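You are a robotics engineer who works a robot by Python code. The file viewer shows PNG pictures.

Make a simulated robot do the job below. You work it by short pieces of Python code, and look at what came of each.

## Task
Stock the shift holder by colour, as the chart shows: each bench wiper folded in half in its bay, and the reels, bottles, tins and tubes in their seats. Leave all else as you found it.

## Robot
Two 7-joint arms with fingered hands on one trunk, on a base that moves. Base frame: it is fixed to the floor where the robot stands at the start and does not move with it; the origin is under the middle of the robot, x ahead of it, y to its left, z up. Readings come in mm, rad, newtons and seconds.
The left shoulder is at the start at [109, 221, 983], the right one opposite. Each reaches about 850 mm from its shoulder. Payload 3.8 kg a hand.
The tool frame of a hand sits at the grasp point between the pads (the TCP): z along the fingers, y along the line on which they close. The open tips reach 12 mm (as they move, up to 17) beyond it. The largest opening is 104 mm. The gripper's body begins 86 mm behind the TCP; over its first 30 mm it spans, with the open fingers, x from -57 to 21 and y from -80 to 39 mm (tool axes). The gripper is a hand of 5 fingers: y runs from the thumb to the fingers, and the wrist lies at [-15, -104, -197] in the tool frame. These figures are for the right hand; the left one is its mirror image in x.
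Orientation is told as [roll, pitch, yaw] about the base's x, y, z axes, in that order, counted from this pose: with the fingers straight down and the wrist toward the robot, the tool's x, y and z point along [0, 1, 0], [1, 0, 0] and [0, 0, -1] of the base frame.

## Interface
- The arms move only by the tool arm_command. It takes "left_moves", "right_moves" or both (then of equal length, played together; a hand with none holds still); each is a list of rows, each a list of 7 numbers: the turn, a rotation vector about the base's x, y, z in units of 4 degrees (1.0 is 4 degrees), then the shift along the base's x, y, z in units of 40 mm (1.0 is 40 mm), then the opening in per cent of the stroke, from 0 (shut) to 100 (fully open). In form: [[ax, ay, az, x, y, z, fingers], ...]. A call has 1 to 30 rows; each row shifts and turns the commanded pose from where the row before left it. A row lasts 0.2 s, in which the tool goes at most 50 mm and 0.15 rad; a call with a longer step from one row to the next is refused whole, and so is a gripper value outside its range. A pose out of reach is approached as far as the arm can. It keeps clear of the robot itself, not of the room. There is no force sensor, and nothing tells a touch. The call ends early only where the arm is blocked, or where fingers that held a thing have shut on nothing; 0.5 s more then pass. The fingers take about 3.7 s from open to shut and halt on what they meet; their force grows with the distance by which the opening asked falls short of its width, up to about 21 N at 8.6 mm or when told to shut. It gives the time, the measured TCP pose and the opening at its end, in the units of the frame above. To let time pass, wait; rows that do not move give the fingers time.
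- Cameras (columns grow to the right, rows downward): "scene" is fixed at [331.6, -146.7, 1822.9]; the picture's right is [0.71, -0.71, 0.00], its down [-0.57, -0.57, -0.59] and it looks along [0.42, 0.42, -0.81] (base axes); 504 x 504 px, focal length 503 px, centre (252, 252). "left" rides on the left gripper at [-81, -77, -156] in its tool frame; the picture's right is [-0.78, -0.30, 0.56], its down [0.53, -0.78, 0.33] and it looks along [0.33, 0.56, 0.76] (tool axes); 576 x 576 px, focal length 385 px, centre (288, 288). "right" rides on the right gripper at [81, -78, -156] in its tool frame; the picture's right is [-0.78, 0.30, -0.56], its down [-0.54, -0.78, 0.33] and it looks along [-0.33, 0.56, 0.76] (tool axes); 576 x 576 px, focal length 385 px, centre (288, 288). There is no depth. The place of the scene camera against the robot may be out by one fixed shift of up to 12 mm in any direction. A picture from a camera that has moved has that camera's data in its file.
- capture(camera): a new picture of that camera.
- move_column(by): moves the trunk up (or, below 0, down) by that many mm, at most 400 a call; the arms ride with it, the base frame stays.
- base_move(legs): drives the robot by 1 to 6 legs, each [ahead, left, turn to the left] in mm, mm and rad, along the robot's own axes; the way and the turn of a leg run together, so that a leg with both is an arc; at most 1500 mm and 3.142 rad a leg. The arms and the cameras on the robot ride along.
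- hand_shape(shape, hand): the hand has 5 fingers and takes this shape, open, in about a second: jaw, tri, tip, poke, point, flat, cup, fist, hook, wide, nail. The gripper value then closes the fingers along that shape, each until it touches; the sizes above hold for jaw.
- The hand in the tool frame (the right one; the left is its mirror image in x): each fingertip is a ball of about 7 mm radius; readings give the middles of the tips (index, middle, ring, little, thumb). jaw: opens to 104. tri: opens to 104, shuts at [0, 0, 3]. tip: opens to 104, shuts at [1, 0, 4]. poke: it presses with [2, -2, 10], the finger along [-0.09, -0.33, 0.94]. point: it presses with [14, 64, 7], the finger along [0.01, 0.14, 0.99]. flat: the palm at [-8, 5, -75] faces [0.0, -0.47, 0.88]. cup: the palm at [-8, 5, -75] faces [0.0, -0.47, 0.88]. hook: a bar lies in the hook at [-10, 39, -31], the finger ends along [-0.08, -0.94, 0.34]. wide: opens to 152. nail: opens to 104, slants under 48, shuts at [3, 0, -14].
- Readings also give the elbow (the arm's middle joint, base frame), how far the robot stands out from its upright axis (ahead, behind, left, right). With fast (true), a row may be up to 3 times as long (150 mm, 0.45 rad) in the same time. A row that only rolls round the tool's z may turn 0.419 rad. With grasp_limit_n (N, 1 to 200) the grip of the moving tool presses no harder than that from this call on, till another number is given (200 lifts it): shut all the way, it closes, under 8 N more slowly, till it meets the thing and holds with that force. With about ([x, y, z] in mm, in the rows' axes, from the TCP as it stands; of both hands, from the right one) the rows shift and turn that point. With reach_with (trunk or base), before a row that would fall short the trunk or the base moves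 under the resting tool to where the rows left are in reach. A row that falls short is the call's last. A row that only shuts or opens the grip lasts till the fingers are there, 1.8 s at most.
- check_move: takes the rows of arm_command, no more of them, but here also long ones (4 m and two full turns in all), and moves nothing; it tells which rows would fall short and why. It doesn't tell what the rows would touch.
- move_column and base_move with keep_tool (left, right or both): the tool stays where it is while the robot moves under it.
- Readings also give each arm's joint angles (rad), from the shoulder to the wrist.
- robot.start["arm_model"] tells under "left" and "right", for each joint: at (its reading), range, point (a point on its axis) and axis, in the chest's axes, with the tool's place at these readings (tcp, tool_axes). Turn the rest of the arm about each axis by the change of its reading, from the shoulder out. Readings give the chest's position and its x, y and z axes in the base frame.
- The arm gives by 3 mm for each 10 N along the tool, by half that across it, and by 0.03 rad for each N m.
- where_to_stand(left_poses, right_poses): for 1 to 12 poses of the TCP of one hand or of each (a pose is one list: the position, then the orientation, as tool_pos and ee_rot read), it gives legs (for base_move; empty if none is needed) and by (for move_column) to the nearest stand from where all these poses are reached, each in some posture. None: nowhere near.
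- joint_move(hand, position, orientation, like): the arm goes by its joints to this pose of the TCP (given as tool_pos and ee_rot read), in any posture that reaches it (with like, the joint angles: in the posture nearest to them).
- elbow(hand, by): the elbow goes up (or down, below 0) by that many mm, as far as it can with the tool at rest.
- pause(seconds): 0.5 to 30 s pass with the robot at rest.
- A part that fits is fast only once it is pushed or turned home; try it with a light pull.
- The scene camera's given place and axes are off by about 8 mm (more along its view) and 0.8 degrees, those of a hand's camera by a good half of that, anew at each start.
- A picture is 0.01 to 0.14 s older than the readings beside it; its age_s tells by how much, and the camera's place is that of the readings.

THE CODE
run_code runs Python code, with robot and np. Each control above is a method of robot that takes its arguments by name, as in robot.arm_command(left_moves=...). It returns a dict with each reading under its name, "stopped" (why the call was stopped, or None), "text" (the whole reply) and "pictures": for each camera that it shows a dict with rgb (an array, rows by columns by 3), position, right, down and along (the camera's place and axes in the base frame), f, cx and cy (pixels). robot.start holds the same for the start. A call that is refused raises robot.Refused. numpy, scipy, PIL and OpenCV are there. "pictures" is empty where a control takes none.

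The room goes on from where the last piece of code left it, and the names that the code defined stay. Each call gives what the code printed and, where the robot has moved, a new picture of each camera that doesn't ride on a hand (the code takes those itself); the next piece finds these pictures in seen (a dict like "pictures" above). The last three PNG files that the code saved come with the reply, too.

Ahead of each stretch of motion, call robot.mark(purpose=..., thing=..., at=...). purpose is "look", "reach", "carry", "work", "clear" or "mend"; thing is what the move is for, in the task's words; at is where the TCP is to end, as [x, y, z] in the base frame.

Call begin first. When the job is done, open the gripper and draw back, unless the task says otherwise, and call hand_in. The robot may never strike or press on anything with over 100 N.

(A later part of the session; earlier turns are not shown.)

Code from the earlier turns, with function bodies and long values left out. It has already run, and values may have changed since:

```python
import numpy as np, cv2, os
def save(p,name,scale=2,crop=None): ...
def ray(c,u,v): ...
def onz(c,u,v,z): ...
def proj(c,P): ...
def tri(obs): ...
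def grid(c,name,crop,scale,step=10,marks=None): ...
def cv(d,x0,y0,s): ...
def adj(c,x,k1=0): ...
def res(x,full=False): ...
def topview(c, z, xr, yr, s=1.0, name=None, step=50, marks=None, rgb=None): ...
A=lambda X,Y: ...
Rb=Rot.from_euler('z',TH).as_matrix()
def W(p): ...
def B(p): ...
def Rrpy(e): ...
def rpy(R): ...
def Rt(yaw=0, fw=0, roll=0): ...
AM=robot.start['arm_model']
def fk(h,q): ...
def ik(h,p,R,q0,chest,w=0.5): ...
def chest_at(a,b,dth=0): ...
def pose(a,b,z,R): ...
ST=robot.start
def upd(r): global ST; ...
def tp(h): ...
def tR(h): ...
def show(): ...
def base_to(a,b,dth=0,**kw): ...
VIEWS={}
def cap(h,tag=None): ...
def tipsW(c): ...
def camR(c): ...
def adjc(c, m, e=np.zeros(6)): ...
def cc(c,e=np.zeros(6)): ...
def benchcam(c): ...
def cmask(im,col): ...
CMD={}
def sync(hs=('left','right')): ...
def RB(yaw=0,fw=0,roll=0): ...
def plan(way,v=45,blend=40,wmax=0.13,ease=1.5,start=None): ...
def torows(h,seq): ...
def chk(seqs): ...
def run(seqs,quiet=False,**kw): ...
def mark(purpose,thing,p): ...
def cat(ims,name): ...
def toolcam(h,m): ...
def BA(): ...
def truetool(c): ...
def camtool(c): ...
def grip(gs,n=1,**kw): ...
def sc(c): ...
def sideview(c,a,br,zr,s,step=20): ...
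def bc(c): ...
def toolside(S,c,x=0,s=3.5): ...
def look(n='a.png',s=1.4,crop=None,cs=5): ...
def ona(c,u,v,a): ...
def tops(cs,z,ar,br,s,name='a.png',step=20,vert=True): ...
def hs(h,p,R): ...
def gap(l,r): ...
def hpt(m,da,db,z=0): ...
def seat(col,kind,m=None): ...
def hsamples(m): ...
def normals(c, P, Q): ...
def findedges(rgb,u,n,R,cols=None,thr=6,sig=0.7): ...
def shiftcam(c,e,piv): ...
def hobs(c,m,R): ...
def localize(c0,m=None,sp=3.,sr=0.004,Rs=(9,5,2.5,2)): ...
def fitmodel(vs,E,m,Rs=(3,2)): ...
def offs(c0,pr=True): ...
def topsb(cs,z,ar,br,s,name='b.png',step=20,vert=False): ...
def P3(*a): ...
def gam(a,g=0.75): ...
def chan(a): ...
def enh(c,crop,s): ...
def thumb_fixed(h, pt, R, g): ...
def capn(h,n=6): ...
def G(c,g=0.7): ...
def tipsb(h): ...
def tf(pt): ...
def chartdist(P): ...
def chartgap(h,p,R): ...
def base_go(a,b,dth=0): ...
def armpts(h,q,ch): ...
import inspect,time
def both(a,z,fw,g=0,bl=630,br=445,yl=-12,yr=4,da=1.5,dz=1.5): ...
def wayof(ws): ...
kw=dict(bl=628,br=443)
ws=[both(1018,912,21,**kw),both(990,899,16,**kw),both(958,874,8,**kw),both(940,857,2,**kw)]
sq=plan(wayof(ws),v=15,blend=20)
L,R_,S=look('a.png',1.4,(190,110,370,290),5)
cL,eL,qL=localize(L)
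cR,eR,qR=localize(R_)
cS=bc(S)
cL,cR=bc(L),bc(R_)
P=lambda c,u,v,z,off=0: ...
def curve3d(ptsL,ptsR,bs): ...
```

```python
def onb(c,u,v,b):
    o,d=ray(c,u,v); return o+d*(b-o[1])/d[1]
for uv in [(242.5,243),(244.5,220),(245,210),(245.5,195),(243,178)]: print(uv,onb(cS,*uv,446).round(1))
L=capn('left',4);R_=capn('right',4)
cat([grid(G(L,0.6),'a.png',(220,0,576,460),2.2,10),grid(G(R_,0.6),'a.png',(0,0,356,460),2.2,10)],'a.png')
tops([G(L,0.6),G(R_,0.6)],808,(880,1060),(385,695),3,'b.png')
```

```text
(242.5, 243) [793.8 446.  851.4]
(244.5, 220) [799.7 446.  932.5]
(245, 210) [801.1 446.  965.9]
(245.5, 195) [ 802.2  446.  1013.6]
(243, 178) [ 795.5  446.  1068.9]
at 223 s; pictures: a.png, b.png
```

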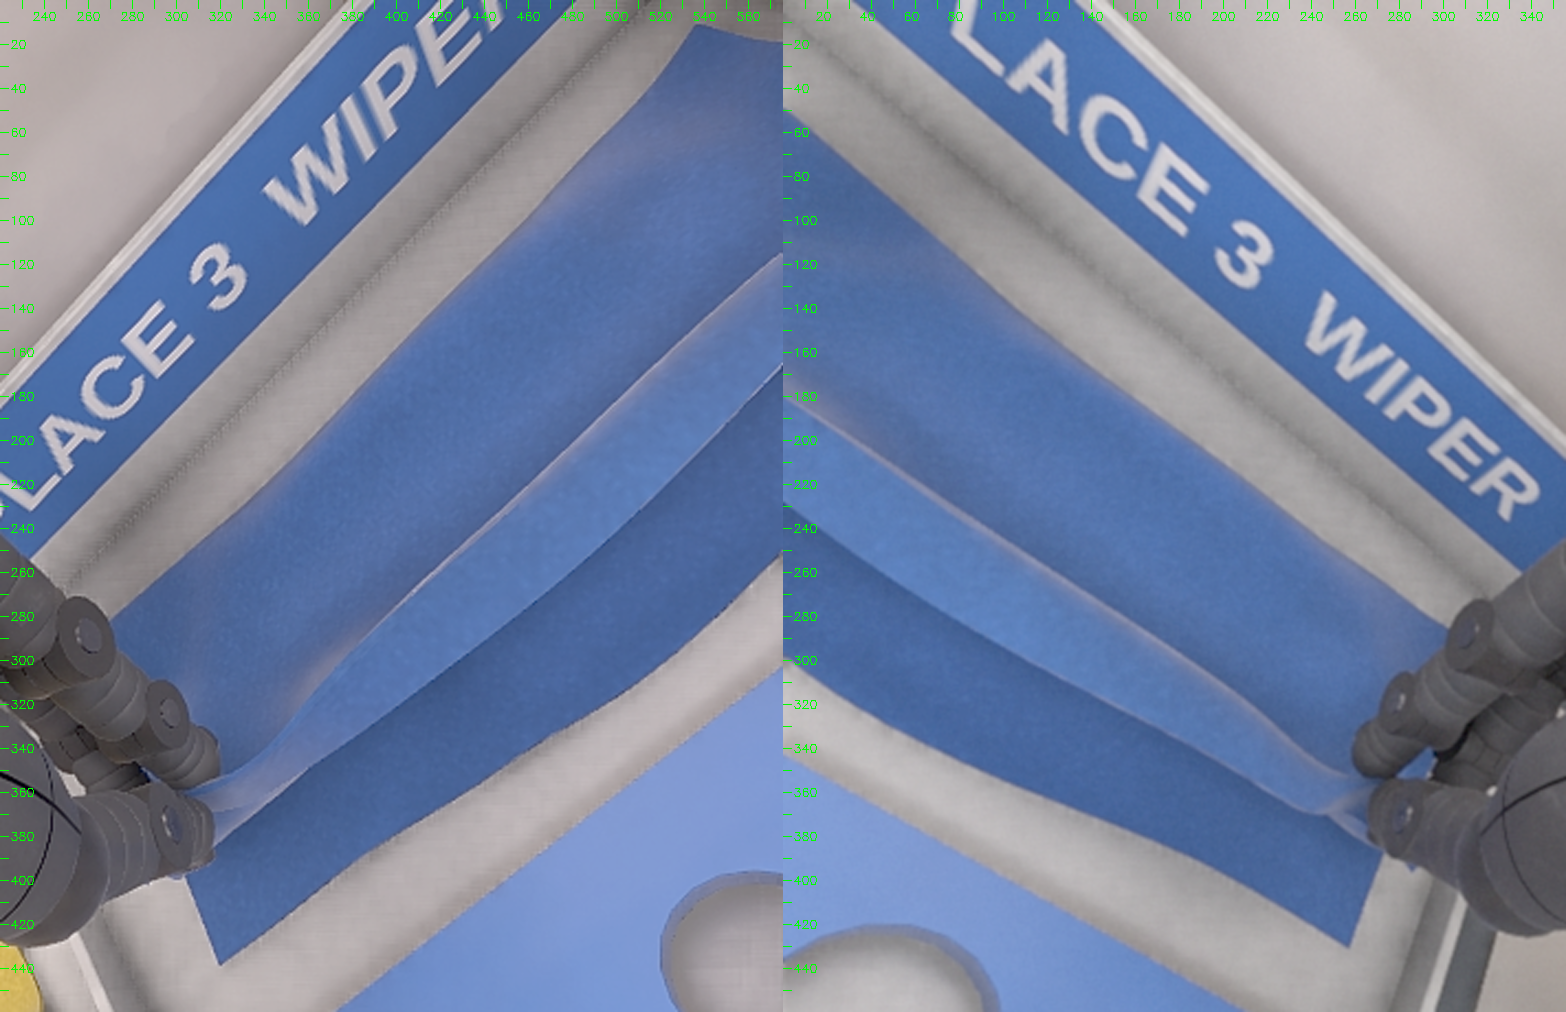

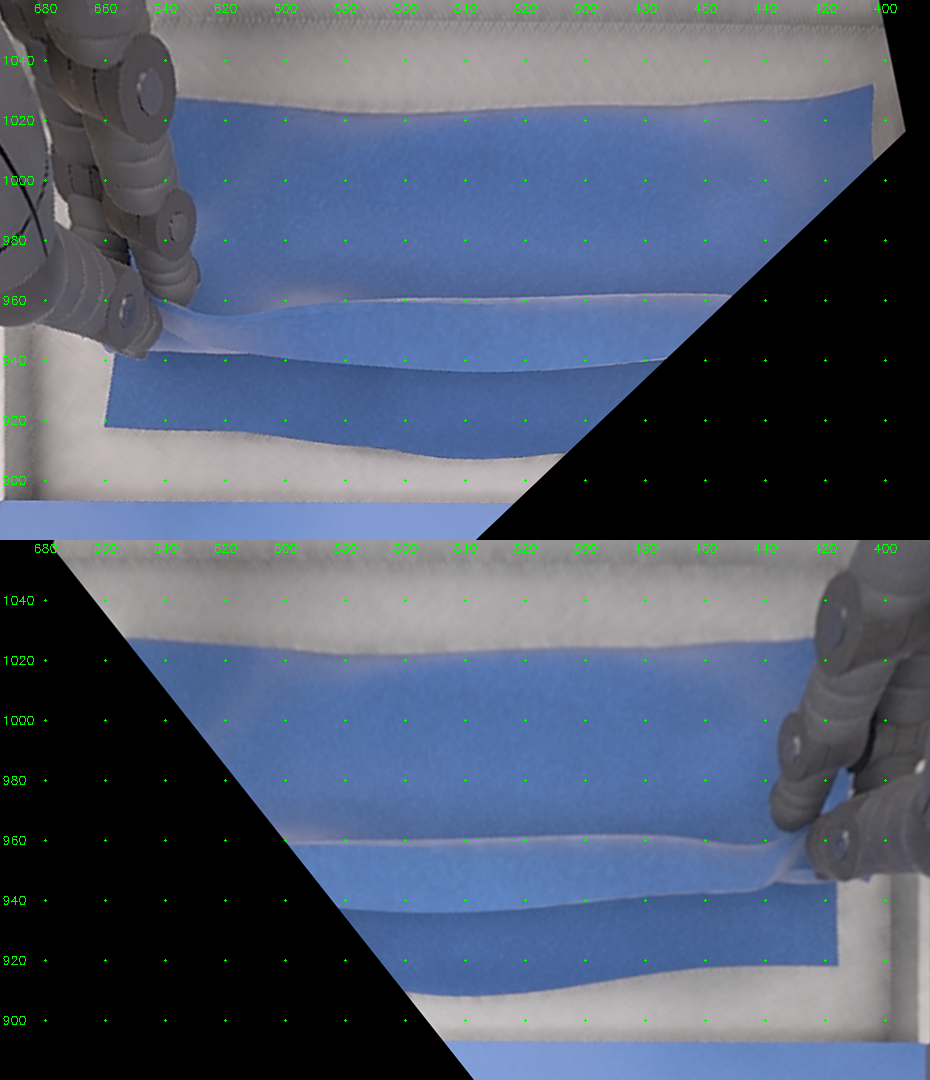

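```python
ws=[both(936,840,1,**kw),both(938,821,1,bl=628,br=443,dz=1.0)]
sq=plan(wayof(ws),v=9,blend=8)
chk(sq)
print([(float(gap(sq['left'][i],sq['right'][i])[0]),chartgap('right',*sq['right'][i][:2])[0]) for i in range(len(sq['left']))])
mark('work','blue wiper',(938,535,821))
run(sq)
L,R_,S=look('a.png',1.4,(210,140,330,260),7)
print(tipsb('left'),tipsb('right'))
```

```text
6 rows: every row is in reach
left fingertips at the last pose, as now bent (base frame): [[996.0, 519.0, 819.0], [1003.0, 536.0, 818.0], [1002.0, 553.0, 888.0], [1004.0, 564.0, 893.0], [988.0, 531.0, 818.0]]
right fingertips at the last pose, as now bent (base frame): [[984.0, 352.0, 815.0], [975.0, 334.0, 819.0], [972.0, 318.0, 885.0], [970.0, 306.0, 890.0], [972.0, 343.0, 817.0]]
[(14.2, 23.5), (13.9, 22.7), (13.7, 21.8), (13.6, 20.9), (13.6, 20.3), (13.6, 20.1)]
NOTE ["left joints allow a turn about the tool's z of: [0.698, -1.047]", "right joints allow a turn about the tool's z of: [0.873, -0.349]"]
left at [939.76 627.02 823.9 ] err [ 0.26 -0.98  1.9 ] rot [-0.35 -0.25  0.06] w 0.0 t 224.0
right at [937.21 442.77 820.9 ] err [-0.79 -0.23  0.9 ] rot [0.11 0.03 0.05] w 0.0 t 224.0
[[937.4 619.1 820.8]
 [941.4 635.3 820.7]
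 [928.6 629.2 819.6]] [[941.8 453.1 815.7]
 [934.9 433.3 820.3]
 [930.3 442.4 818.5]]
at 224 s; pictures: scene, a.png, c.png
```

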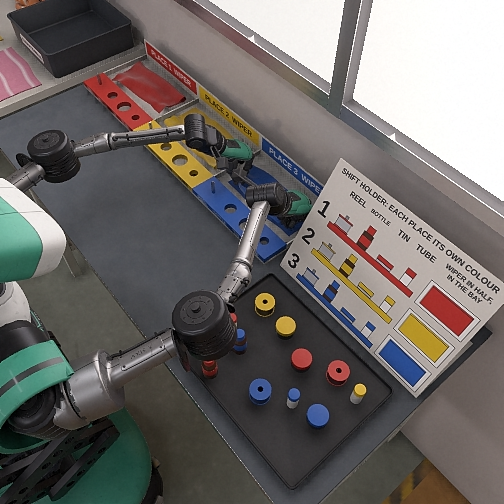

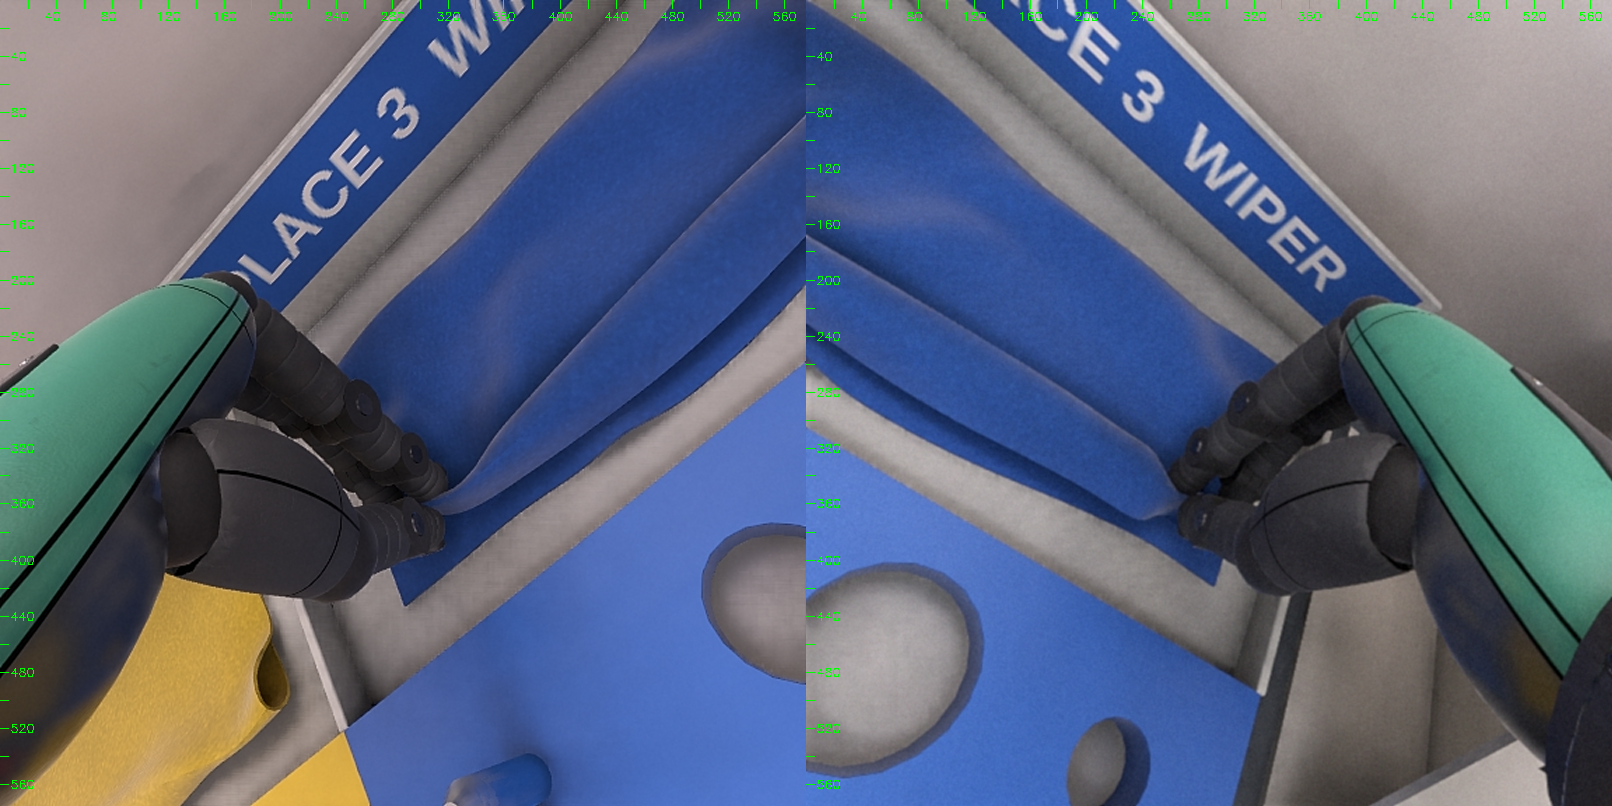

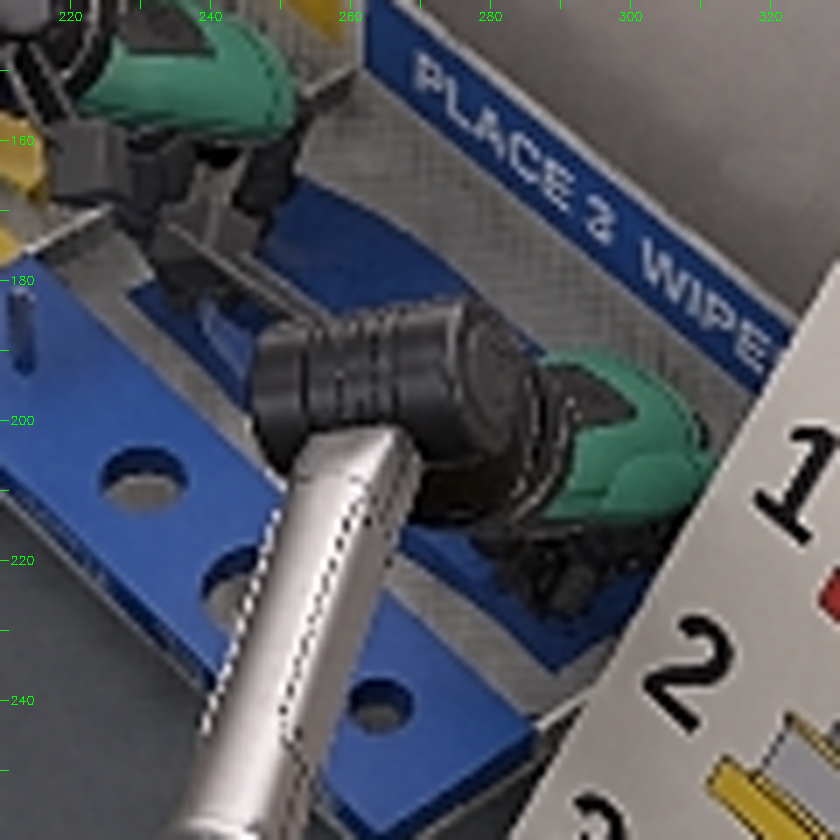

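```python
sq={'left':[],'right':[]}
for h in sq:
    p0,R0,_=CMD[h]
    y=R0@np.array([0,1,0.]); y[2]=0
    for g,dz in [(5.5,0.5),(11,0.5),(16.5,0.5),(22,0.5),(22,1.5),(24,7),(28,20),(32,40),(36,62),(40,76)]:
        sq[h].append((p0-y*0.52*min(g,22)+[0,0,dz],R0,g))
chk(sq)
print([(float(gap(sq['left'][i],sq['right'][i])[0]),chartgap('right',*sq['right'][i][:2])[0]) for i in range(len(sq['left']))])
mark('clear','blue wiper',(927,535,897))
run(sq)
L,R_,S=look('a.png',1.4,(210,140,330,260),7)
tops([G(L,0.6),G(R_,0.6)],809,(880,1060),(385,695),3,'b.png')
```

```text
10 rows: every row is in reach
left fingertips at the last pose, as now bent (base frame): [[985.0, 522.0, 895.0], [992.0, 539.0, 894.0], [991.0, 556.0, 964.0], [993.0, 568.0, 969.0], [978.0, 534.0, 894.0]]
right fingertips at the last pose, as now bent (base frame): [[972.0, 352.0, 891.0], [964.0, 334.0, 895.0], [961.0, 319.0, 961.0], [958.0, 307.0, 966.0], [960.0, 344.0, 893.0]]
[(14.3, 20.2), (15.1, 20.4), (15.9, 20.6), (16.7, 21.0), (16.7, 21.1), (16.7, 21.9), (16.7, 24.2), (16.7, 25.4), (16.7, 24.8), (16.7, 25.4)]
NOTE ["left joints allow a turn about the tool's z of: [0.698, -1.047]", "right joints allow a turn about the tool's z of: [0.873, -0.349]"]
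left at [929.17 630.24 898.3 ] err [ 0.85 -0.13  0.3 ] rot [-0.21 -0.16  0.06] w 39.0 t 226.5
right at [926.54 441.96 895.8 ] err [-0.05 -0.24 -0.2 ] rot [0.11 0.03 0.17] w 40.5 t 226.5
at 226 s; pictures: scene, a.png, c.png, b.png
```

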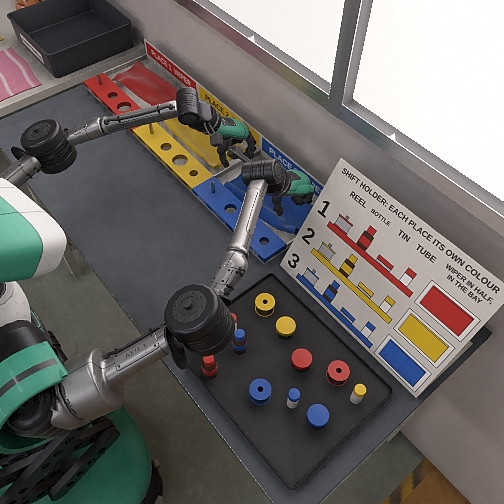

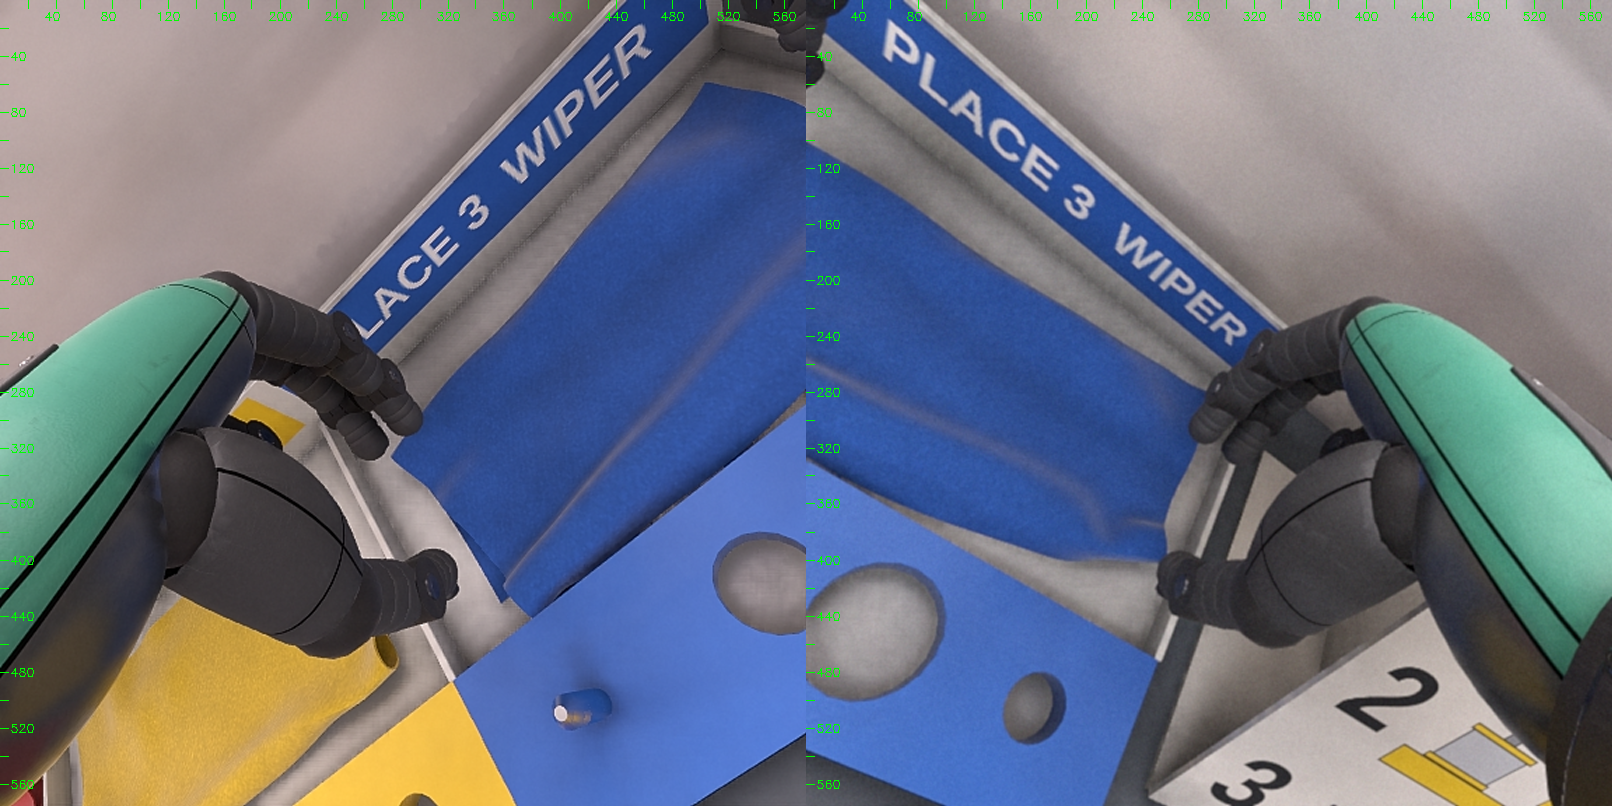

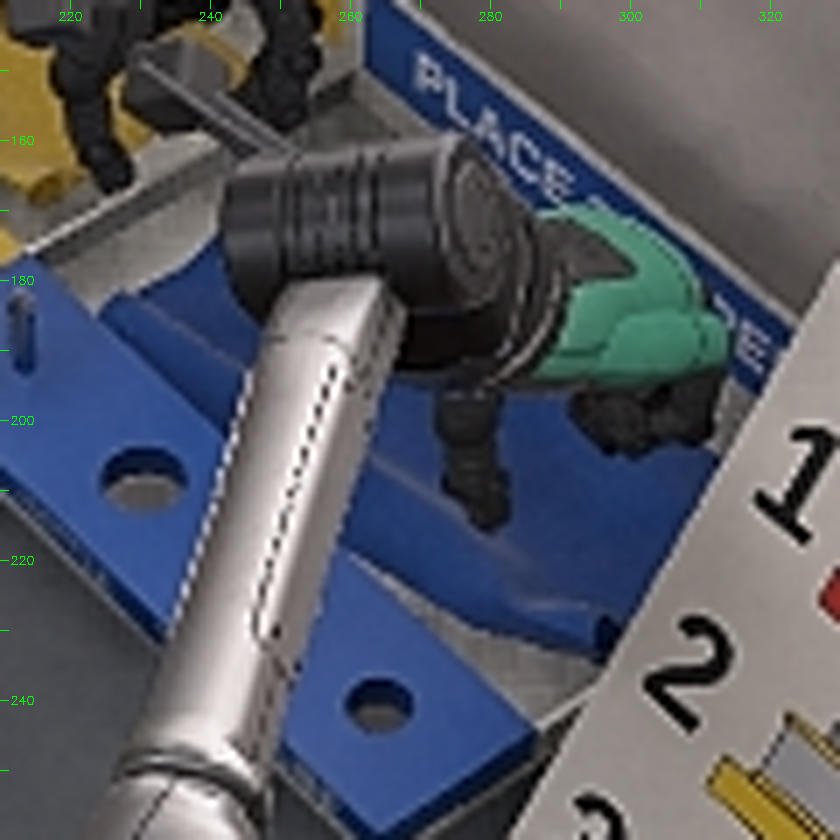

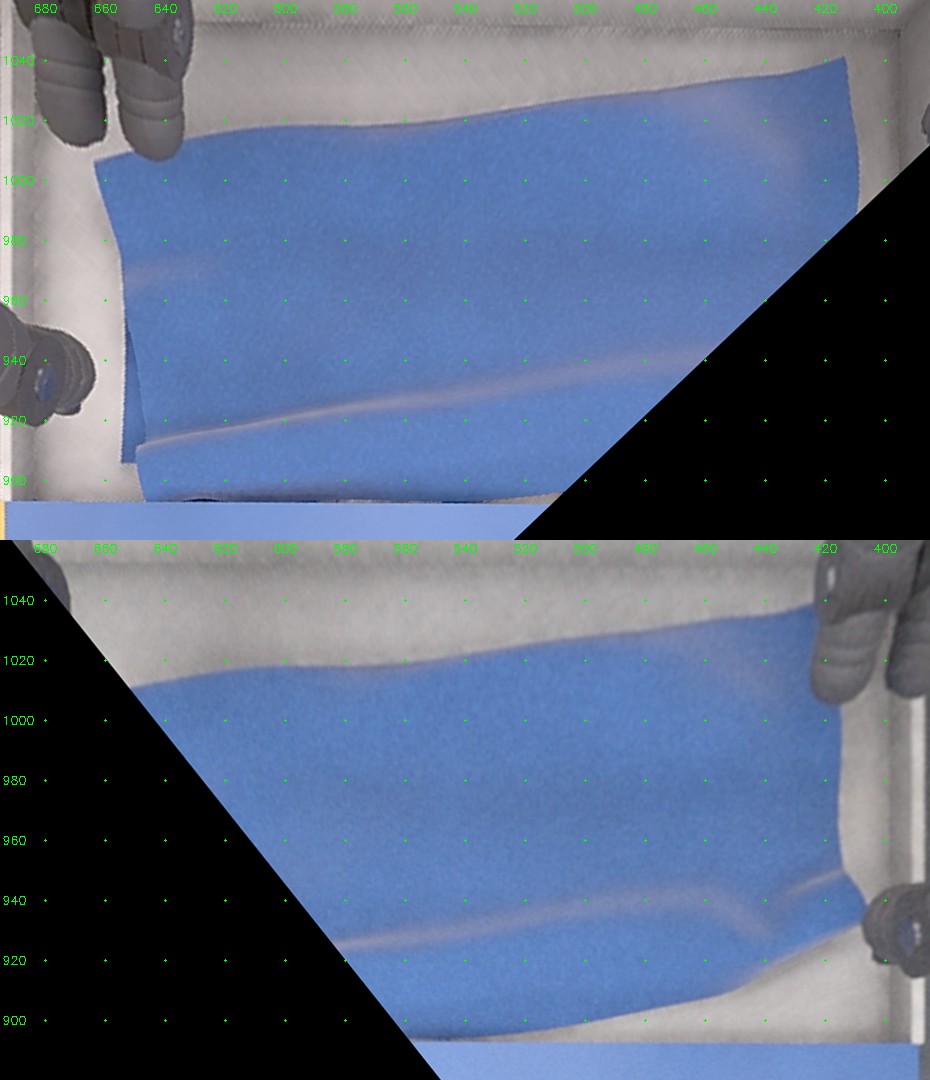

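```python
IT={'yreel':(741,297,836),'rreel':(752.6,79,836),'breel':(603.6,151,836),'ytin':(736,224,837),'rtin':(712,147,837),'btin':(656,41,837),'rtube':(650.5,303,859),'btube':(642,96,859),'ytube':(748,21,859),'bbot':(635,255,879),'ybot':(572,307,879),'rbot':(554,252,879)}
IT={k:np.array(v)+[-1.5,1.5,-2] for k,v in IT.items()}
GZ={'reel':833,'tin':834,'tube':848,'bot':852}
print([k for k in ST if 'chest' in k], ST['chest position'] if 'chest position' in ST else '')
ch=chest_at(163.25,546.2)
for h in ('left','right'): print(h,np.array(AM[h]['range']).T, B(armpts(h,ST[h+'_joint angles'],ch)[0]@Rb.T) )
def tryik(h,p,R,q0=None,ch=ch):
    q0=np.array(ST[h+'_joint angles']) if q0 is None else q0
    q,e,el=ik(h,W(p),Rb@R,q0,ch); lo,hi=np.array(AM[h]['range']).T
    return q,round(e,1),B(el).round(),round(float(np.minimum(q-lo,hi-q).min()),2)
for n,yaws in [('ybot',(-30,-45,-60)),('rbot',(-30,-45,-60)),('rtube',(-30,-45,-60)),('yreel',(-30,-45,-60)),('ytin',(-45,-60)),('bbot',(-45,-60))]:
    for y in yaws:
        p=IT[n].copy();p[2]=GZ[n[1:]]; q,e,el,mg=tryik('left',p,RB(y)); print('L',n,y,q,e,el,mg)
for n in ['btube','btin','ytube','breel','bbot','rtin','rreel','ytin']:
    for y in (0,-20):
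        p=IT[n].copy();p[2]=GZ[n[1:]]; q,e,el,mg=tryik('right',p,RB(y)); print('R',n,y,q,e,el,mg)
for h,n,y in [('left','ybot',0),('left','rbot',25),('left','rbot',35),('left','rtube',15),('left','yreel',5),('left','ytin',-5),('right','btube',5),('right','btin',10),('right','bbot',15),('right','breel',25),('right','ytube',30),('right','ytube',40)]:
    p=seat(n[0],n[1:]).copy();p[2]=GZ[n[1:]]+2; q,e,el,mg=tryik(h,p,RB(y)); print(h,'seat',n,y,p,q,e,el,mg)
cat([grid(VIEWS['R10'],'a.png',(0,0,576,576),1.4,20),grid(VIEWS['R11'],'a.png',(0,0,576,576),1.4,20)],'a.png')
```

```text
['chest position', 'chest axes'] [289.5, 513.9, 994.8]
left [[-1.15 -0.4  -2.57  0.03 -2.86 -2.01 -3.  ]
 [ 2.97  2.57  2.57  2.51  2.86  2.01  3.  ]] [272.13 698.2  983.45]
right [[-1.15 -0.4  -2.57  0.03 -2.86 -2.01 -3.  ]
 [ 2.97  2.57  2.57  2.51  2.86  2.01  3.  ]] [272.13 394.1  983.48]
L ybot -30 [ 2.04 -0.15 -1.45  1.71  1.07 -1.5   1.34] 0.0 [ 554.  695. 1019.] 0.25
L ybot -45 [ 2.01 -0.08 -1.44  1.74  1.11 -1.35  1.07] 0.0 [ 560.  716. 1011.] 0.33
L ybot -60 [ 1.98 -0.02 -1.42  1.73  1.21 -1.22  0.76] 0.0 [ 563.  731. 1003.] 0.38
L rbot -30 [ 2.07 -0.35 -1.46  1.5   1.07 -1.48  1.34] 0.0 [ 534.  641. 1023.] 0.06
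L rbot -45 [ 2.03 -0.27 -1.45  1.55  1.11 -1.34  1.08] 0.0 [ 544.  661. 1016.] 0.13
L rbot -60 [ 2.   -0.22 -1.44  1.55  1.2  -1.21  0.78] 0.0 [ 550.  676. 1008.] 0.19
L rtube -30 [ 2.01 -0.14 -1.47  1.48  1.07 -1.38  1.13] 0.0 [ 556.  697. 1011.] 0.26
L rtube -45 [ 1.99 -0.08 -1.45  1.5   1.15 -1.24  0.85] 0.0 [ 560.  715. 1004.] 0.32
L rtube -60 [ 1.95 -0.05 -1.42  1.47  1.28 -1.15  0.51] 0.0 [562. 724. 995.] 0.36
L yreel -30 [ 1.98 -0.22 -1.48  1.1   1.1  -1.22  0.87] 0.0 [ 550.  674. 1000.] 0.18
L yreel -45 [ 1.95 -0.18 -1.45  1.1   1.21 -1.12  0.55] 0.0 [554. 687. 993.] 0.22
L yreel -60 [ 1.91 -0.17 -1.38  1.04  1.35 -1.09  0.17] 0.0 [555. 688. 983.] 0.23
L ytin -45 [ 2.04 -0.38 -1.57  0.86  1.35 -1.    0.55] 18.0 [ 531.  631. 1012.] 0.02
L ytin -60 [ 2.03 -0.38 -1.57  0.79  1.57 -0.94  0.15] 16.7 [ 531.  631. 1011.] 0.02
L bbot -45 [ 2.01 -0.25 -1.45  1.33  1.15 -1.24  0.86] 0.0 [ 547.  667. 1010.] 0.15
L bbot -60 [ 1.97 -0.21 -1.42  1.31  1.27 -1.15  0.53] 0.0 [ 551.  677. 1001.] 0.19
R btube 0 [ 2.28  1.86 -1.68  2.09 -1.69  1.2  -2.9 ] 0.0 [221.  37. 961.] 0.11
R btube -20 [ 2.27  1.83 -1.67  2.18 -1.92  1.32 -2.43] 0.0 [229.  35. 965.] 0.34
R btin 0 [ 1.63  1.86 -1.2   1.94 -1.57  0.99 -2.98] 12.9 [ 222.   37. 1010.] 0.02
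R btin -20 [ 2.25  1.83 -1.7   2.   -1.9   1.21 -2.58] 0.0 [230.  35. 966.] 0.42
R ytube 0 [ 2.95  1.5  -2.47  1.61 -1.63  1.04 -2.98] 23.7 [ 312.   35. 1004.] 0.02
R ytube -20 [ 2.32  1.51 -1.81  1.63 -1.84  1.15 -2.63] 0.0 [318.  35. 995.] 0.37
R breel 0 [ 2.25  1.97 -1.66  2.34 -1.76  1.2  -2.74] 0.0 [191.  44. 954.] 0.17
R breel -20 [ 2.25  1.91 -1.67  2.42 -1.98  1.36 -2.27] 0.0 [207.  40. 959.] 0.09
R bbot 0 [ 2.34  1.63 -1.73  2.41 -1.86  1.3  -2.32] 0.0 [284.  32. 984.] 0.1
R bbot -20 [ 2.36  1.52 -1.76  2.44 -1.98  1.51 -1.89] 0.0 [315.  35. 997.] 0.07
R rtin 0 [ 2.29  1.59 -1.79  1.99 -1.79  1.11 -2.69] 0.0 [296.  32. 986.] 0.31
R rtin -20 [ 2.3   1.54 -1.81  2.06 -2.    1.27 -2.23] 0.0 [310.  34. 991.] 0.46
R rreel 0 [ 2.29  1.5  -1.82  1.68 -1.66  1.04 -2.93] 0.0 [321.  36. 994.] 0.07
R rreel -20 [ 2.31  1.48 -1.84  1.77 -1.92  1.16 -2.44] 0.0 [327.  37. 997.] 0.57
R ytin 0 [ 2.32  1.4  -1.85  2.03 -1.87  1.12 -2.43] 0.0 [ 348.   42. 1006.] 0.48
R ytin -20 [ 2.34  1.32 -1.88  2.06 -2.02  1.31 -1.99] 0.0 [ 368.   50. 1016.] 0.45
left seat ybot 0 [854.18 861.4  854.  ] [ 1.93  1.02 -1.38  1.5   1.25 -1.19  0.51] 0.0 [ 451. 1000.  990.] 0.82
left seat rbot 25 [ 855.01 1155.3   854.  ] [ 1.96  0.99 -1.34  0.69  1.3  -1.11  0.13] 0.0 [456. 996. 997.] 0.65
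left seat rbot 35 [ 855.01 1155.3   854.  ] [ 1.98  0.99 -1.39  0.74  1.19 -1.14  0.38] 0.0 [456. 996. 999.] 0.71
left seat rtube 15 [ 854.63 1022.3   850.  ] [ 1.93  1.12 -1.38  1.24  1.27 -1.15  0.41] 0.0 [ 426. 1017.  990.] 0.85
left seat yreel 5 [854.38 933.4  835.  ] [ 1.9   1.1  -1.4   1.42  1.27 -1.13  0.45] 0.0 [ 432. 1014.  985.] 0.88
left seat ytin -5 [853.99 793.4  836.  ] [ 1.91  0.93 -1.4   1.55  1.21 -1.17  0.58] 0.0 [471. 983. 984.] 0.84
right seat btube 5 [852.99 434.5  850.  ] [ 2.3   0.61 -1.89  1.52 -1.77  1.05 -2.21] 0.0 [ 514.  182. 1067.] 0.67
right seat btin 10 [853.17 499.5  836.  ] [ 2.25  0.46 -1.88  1.45 -1.77  1.01 -2.21] 0.0 [ 535.  222. 1063.] 0.68
right seat bbot 15 [853.36 567.5  854.  ] [ 2.25  0.28 -1.84  1.31 -1.7   1.02 -2.28] 0.0 [ 548.  271. 1068.] 0.68
right seat breel 25 [853.56 639.5  835.  ] [ 2.17  0.1  -1.8   1.11 -1.65  0.96 -2.46] 0.0 [ 558.  326. 1048.] 0.5
right seat ytube 30 [853.81 728.4  850.  ] [ 2.12 -0.25 -1.74  0.66 -1.55  1.   -2.7 ] 0.0 [ 544.  425. 1032.] 0.15
right seat ytube 40 [853.81 728.4  850.  ] [ 2.09 -0.24 -1.67  0.61 -1.48  0.98 -2.96] 0.0 [ 546.  423. 1025.] 0.04
at 226 s; pictures: a.png
```

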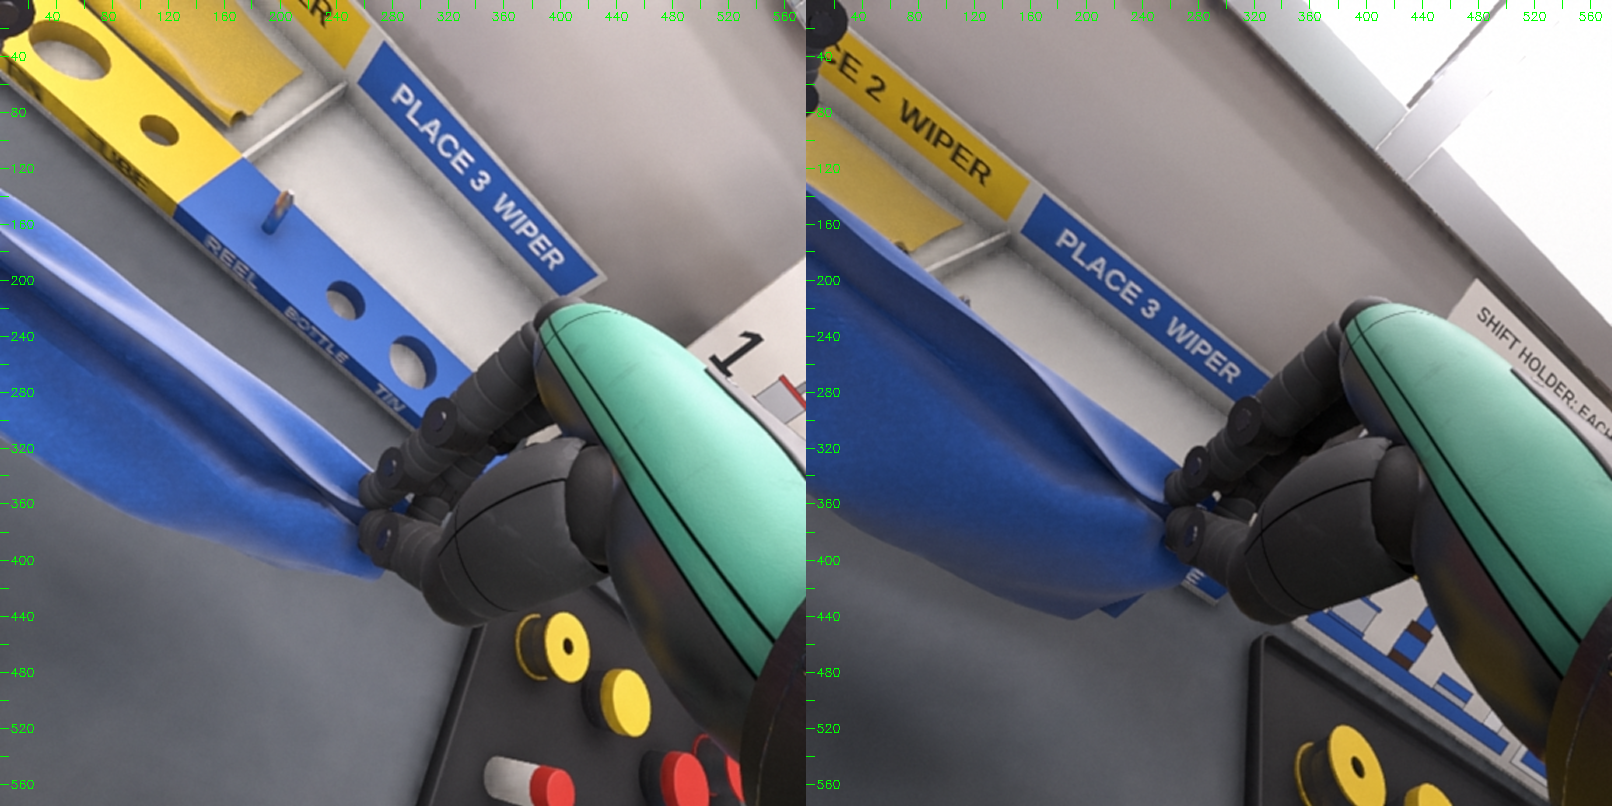

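```python
def audit(sq):
    N=len(next(iter(sq.values()))); S_={h:(sq[h] if h in sq else [CMD[h]]*N) for h in ('left','right')}
    g=[float(gap(S_['left'][i],S_['right'][i])[0]) for i in range(N)]
    cg=[min(chartgap(h,*S_[h][i][:2])[0] for h in S_) for i in range(N)]
    print('min hand gap',min(g),int(np.argmin(g)),'min chart gap',min(cg),int(np.argmin(cg)))
    r=robot.check_move(**{h+'_moves':torows(h,s[:30]) for h,s in sq.items()}); print(N,'rows:',[l for l in r['text'].split('\n') if 'fingertips at' not in l])
way={'left':[((860,650,945),RB(-14),44),((700,580,965),RB(-25),48),((580,390,960),RB(-42),48),((570.5,308.5,945),RB(-45),48),((570.5,308.5,916),RB(-45),48)],
     'right':[((840,455,945),RB(2),40),((730,360,955),RB(-6),40),((655,150,950),RB(-18),40),((640.5,97.5,930),RB(-20),40),((640.5,97.5,896),RB(-20),40)]}
sq=plan(way,v=[40,46,46,35,20],blend=[60,80,50,15,0])
audit(sq)
```

```text
min hand gap 17.3 0 min chart gap 30.0 0
17 rows: ['every row is in reach']
at 226 s; pictures: scene
```

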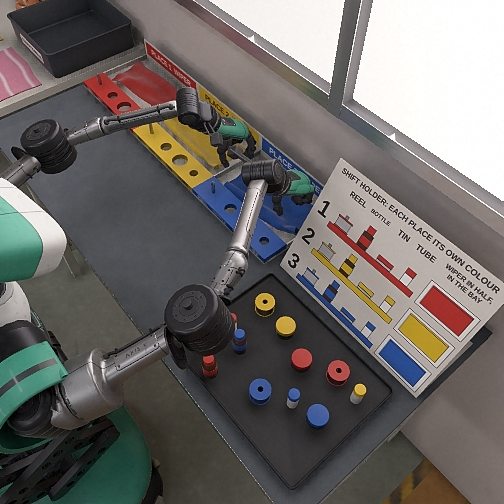

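```python
mark('reach','yellow bottle and blue tube',(570.5,308.5,916))
run(sq)
show()
L=capn('left',4);R_=capn('right',4);S=cap('scene')
cat([grid(G(L,0.7),'a.png',(0,0,576,576),1.5,20),grid(G(R_,0.7),'a.png',(0,0,576,576),1.5,20)],'a.png')
grid(S,'c.png',(150,230,410,490),3.5)
print(ST['left_fingertips'],ST['right_fingertips'])
```

```text
NOTE ["left joints allow a turn about the tool's z of: [1.92, -1.047]", "right joints allow a turn about the tool's z of: [1.222, -0.349]"]
left at [571.11 307.86 916.1 ] err [ 0.61 -0.64  0.1 ] rot [0.12 0.12 0.23] w 48.6 t 230.4
right at [640.15  96.47 895.6 ] err [-0.35 -1.03 -0.4 ] rot [-0.27  0.1   0.27] w 40.5 t 230.4
t 230.4 base [163.25 546.23] 0.15
left [571.11 307.86 916.1 ] [  0.     0.17 -44.77] w 48.6 q [ 2.35 -0.04 -1.5   1.68  1.45 -1.22  1.06] el [ 535.  719. 1102.]
right [640.15  96.47 895.6 ] [ -0.29  -0.   -19.73] w 40.5 q [ 2.53  1.77 -1.76  2.14 -1.87  1.48 -2.47] el [249.  28. 960.]
[[-8.7, 31.1, 4.5], [8.0, 30.9, 4.3], [25.5, -7.4, -55.9], [36.1, -8.3, -62.3], [-0.4, -32.8, 3.0]] [[8.7, 27.8, 4.2], [-7.8, 28.0, 3.4], [-25.1, -7.3, -54.6], [-35.7, -7.9, -61.5], [-0.3, -27.9, 3.2]]
at 230 s; pictures: scene, a.png, c.png
```

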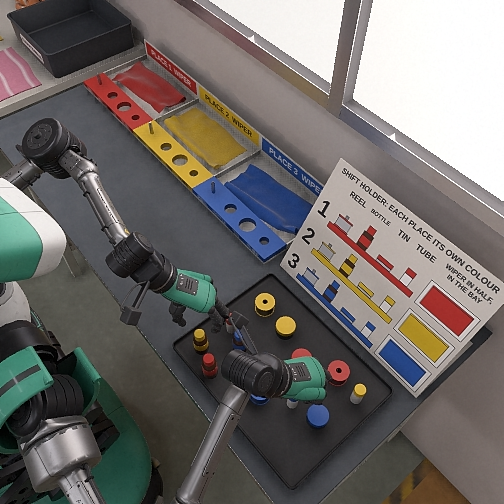

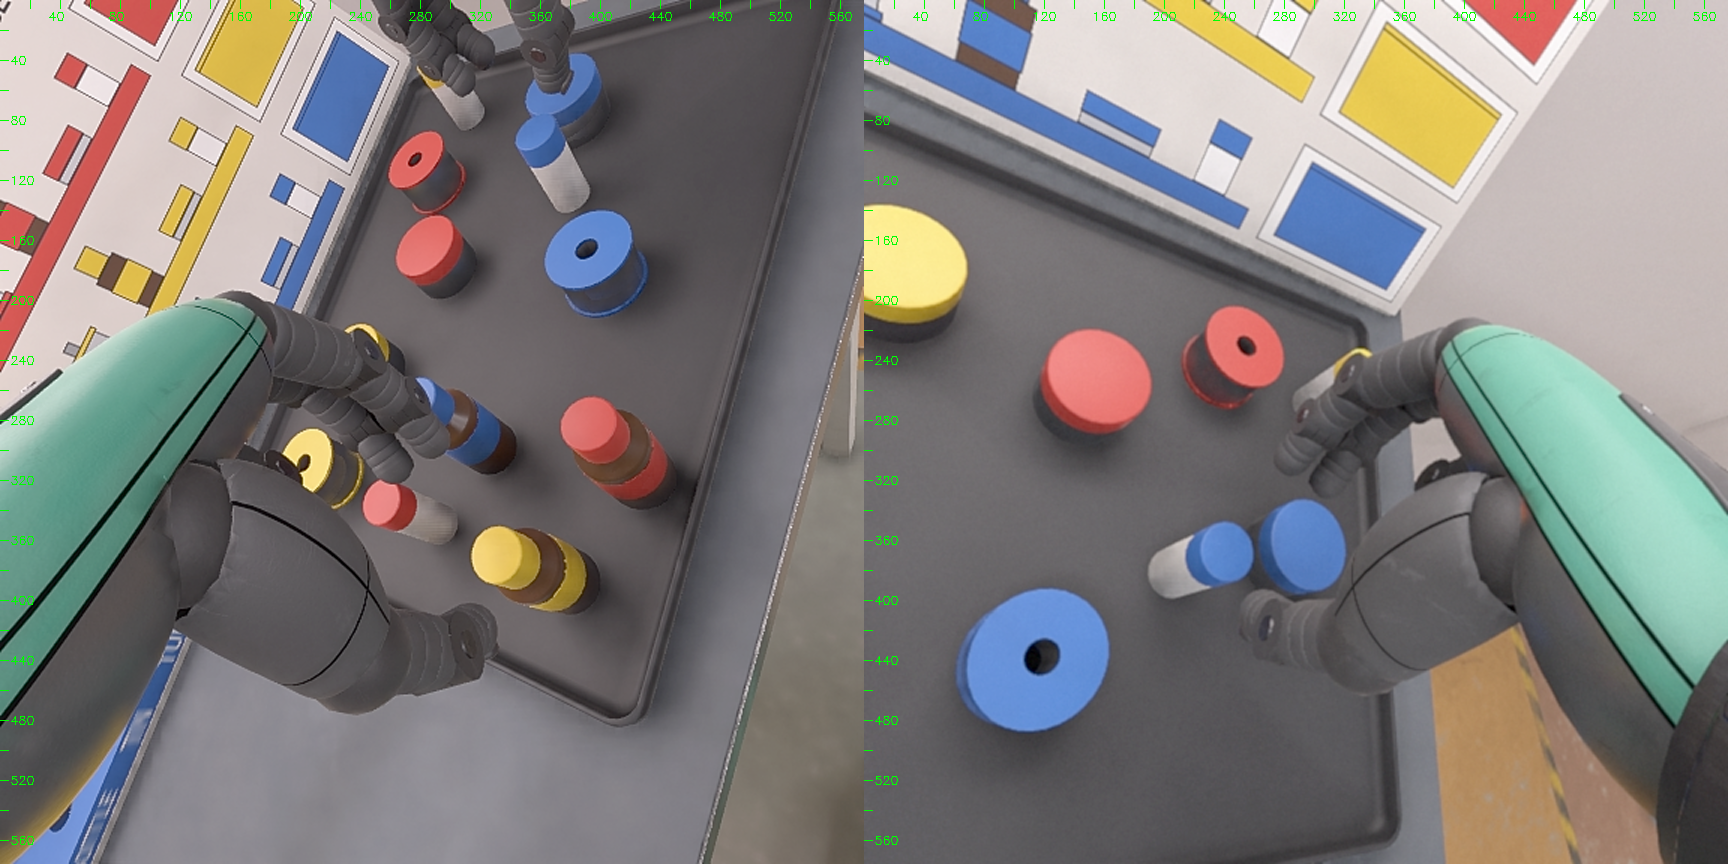

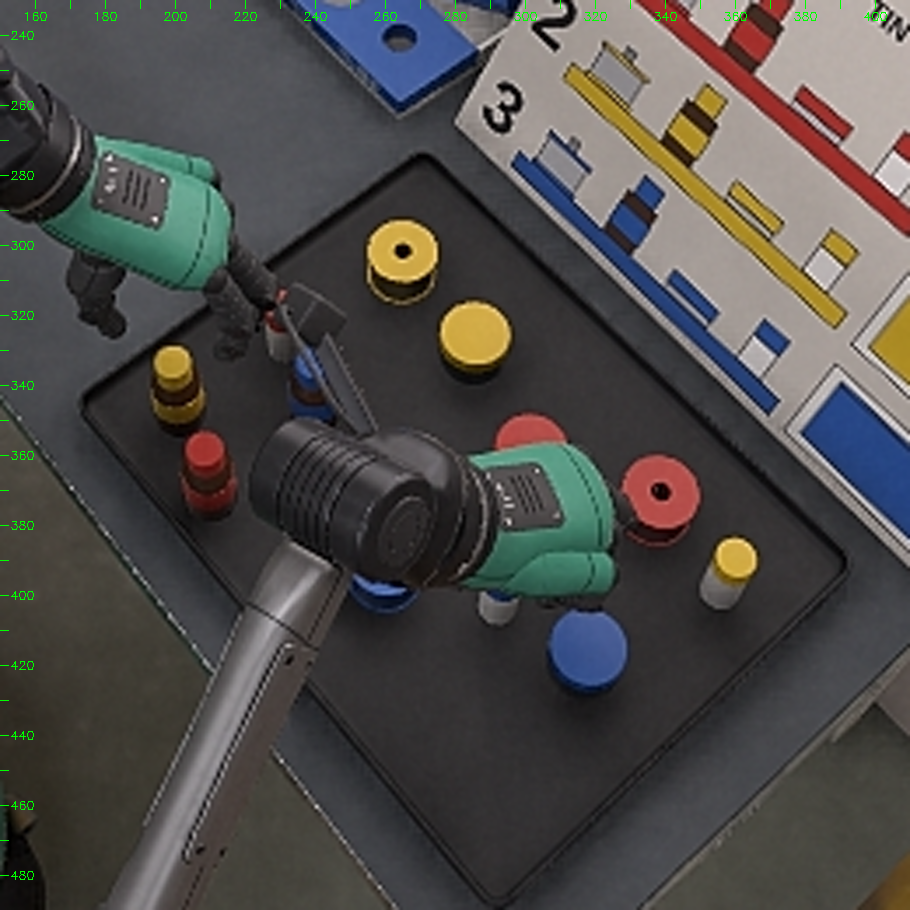

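```python
VIEWS['TL1']=L;VIEWS['TR1']=R_
cat([grid(G(L,0.6),'a.png',(300,250,460,420),5.5,10),grid(G(L,0.6),'a.png',(300,60,450,230),5.5,10)],'a.png')
cat([grid(G(R_,0.6),'b.png',(180,320,340,420),5.5,10),grid(G(R_,0.6),'b.png',(105,200,290,300),5.5,10)],'b.png')
```

```text
at 230 s; pictures: a.png, b.png
```

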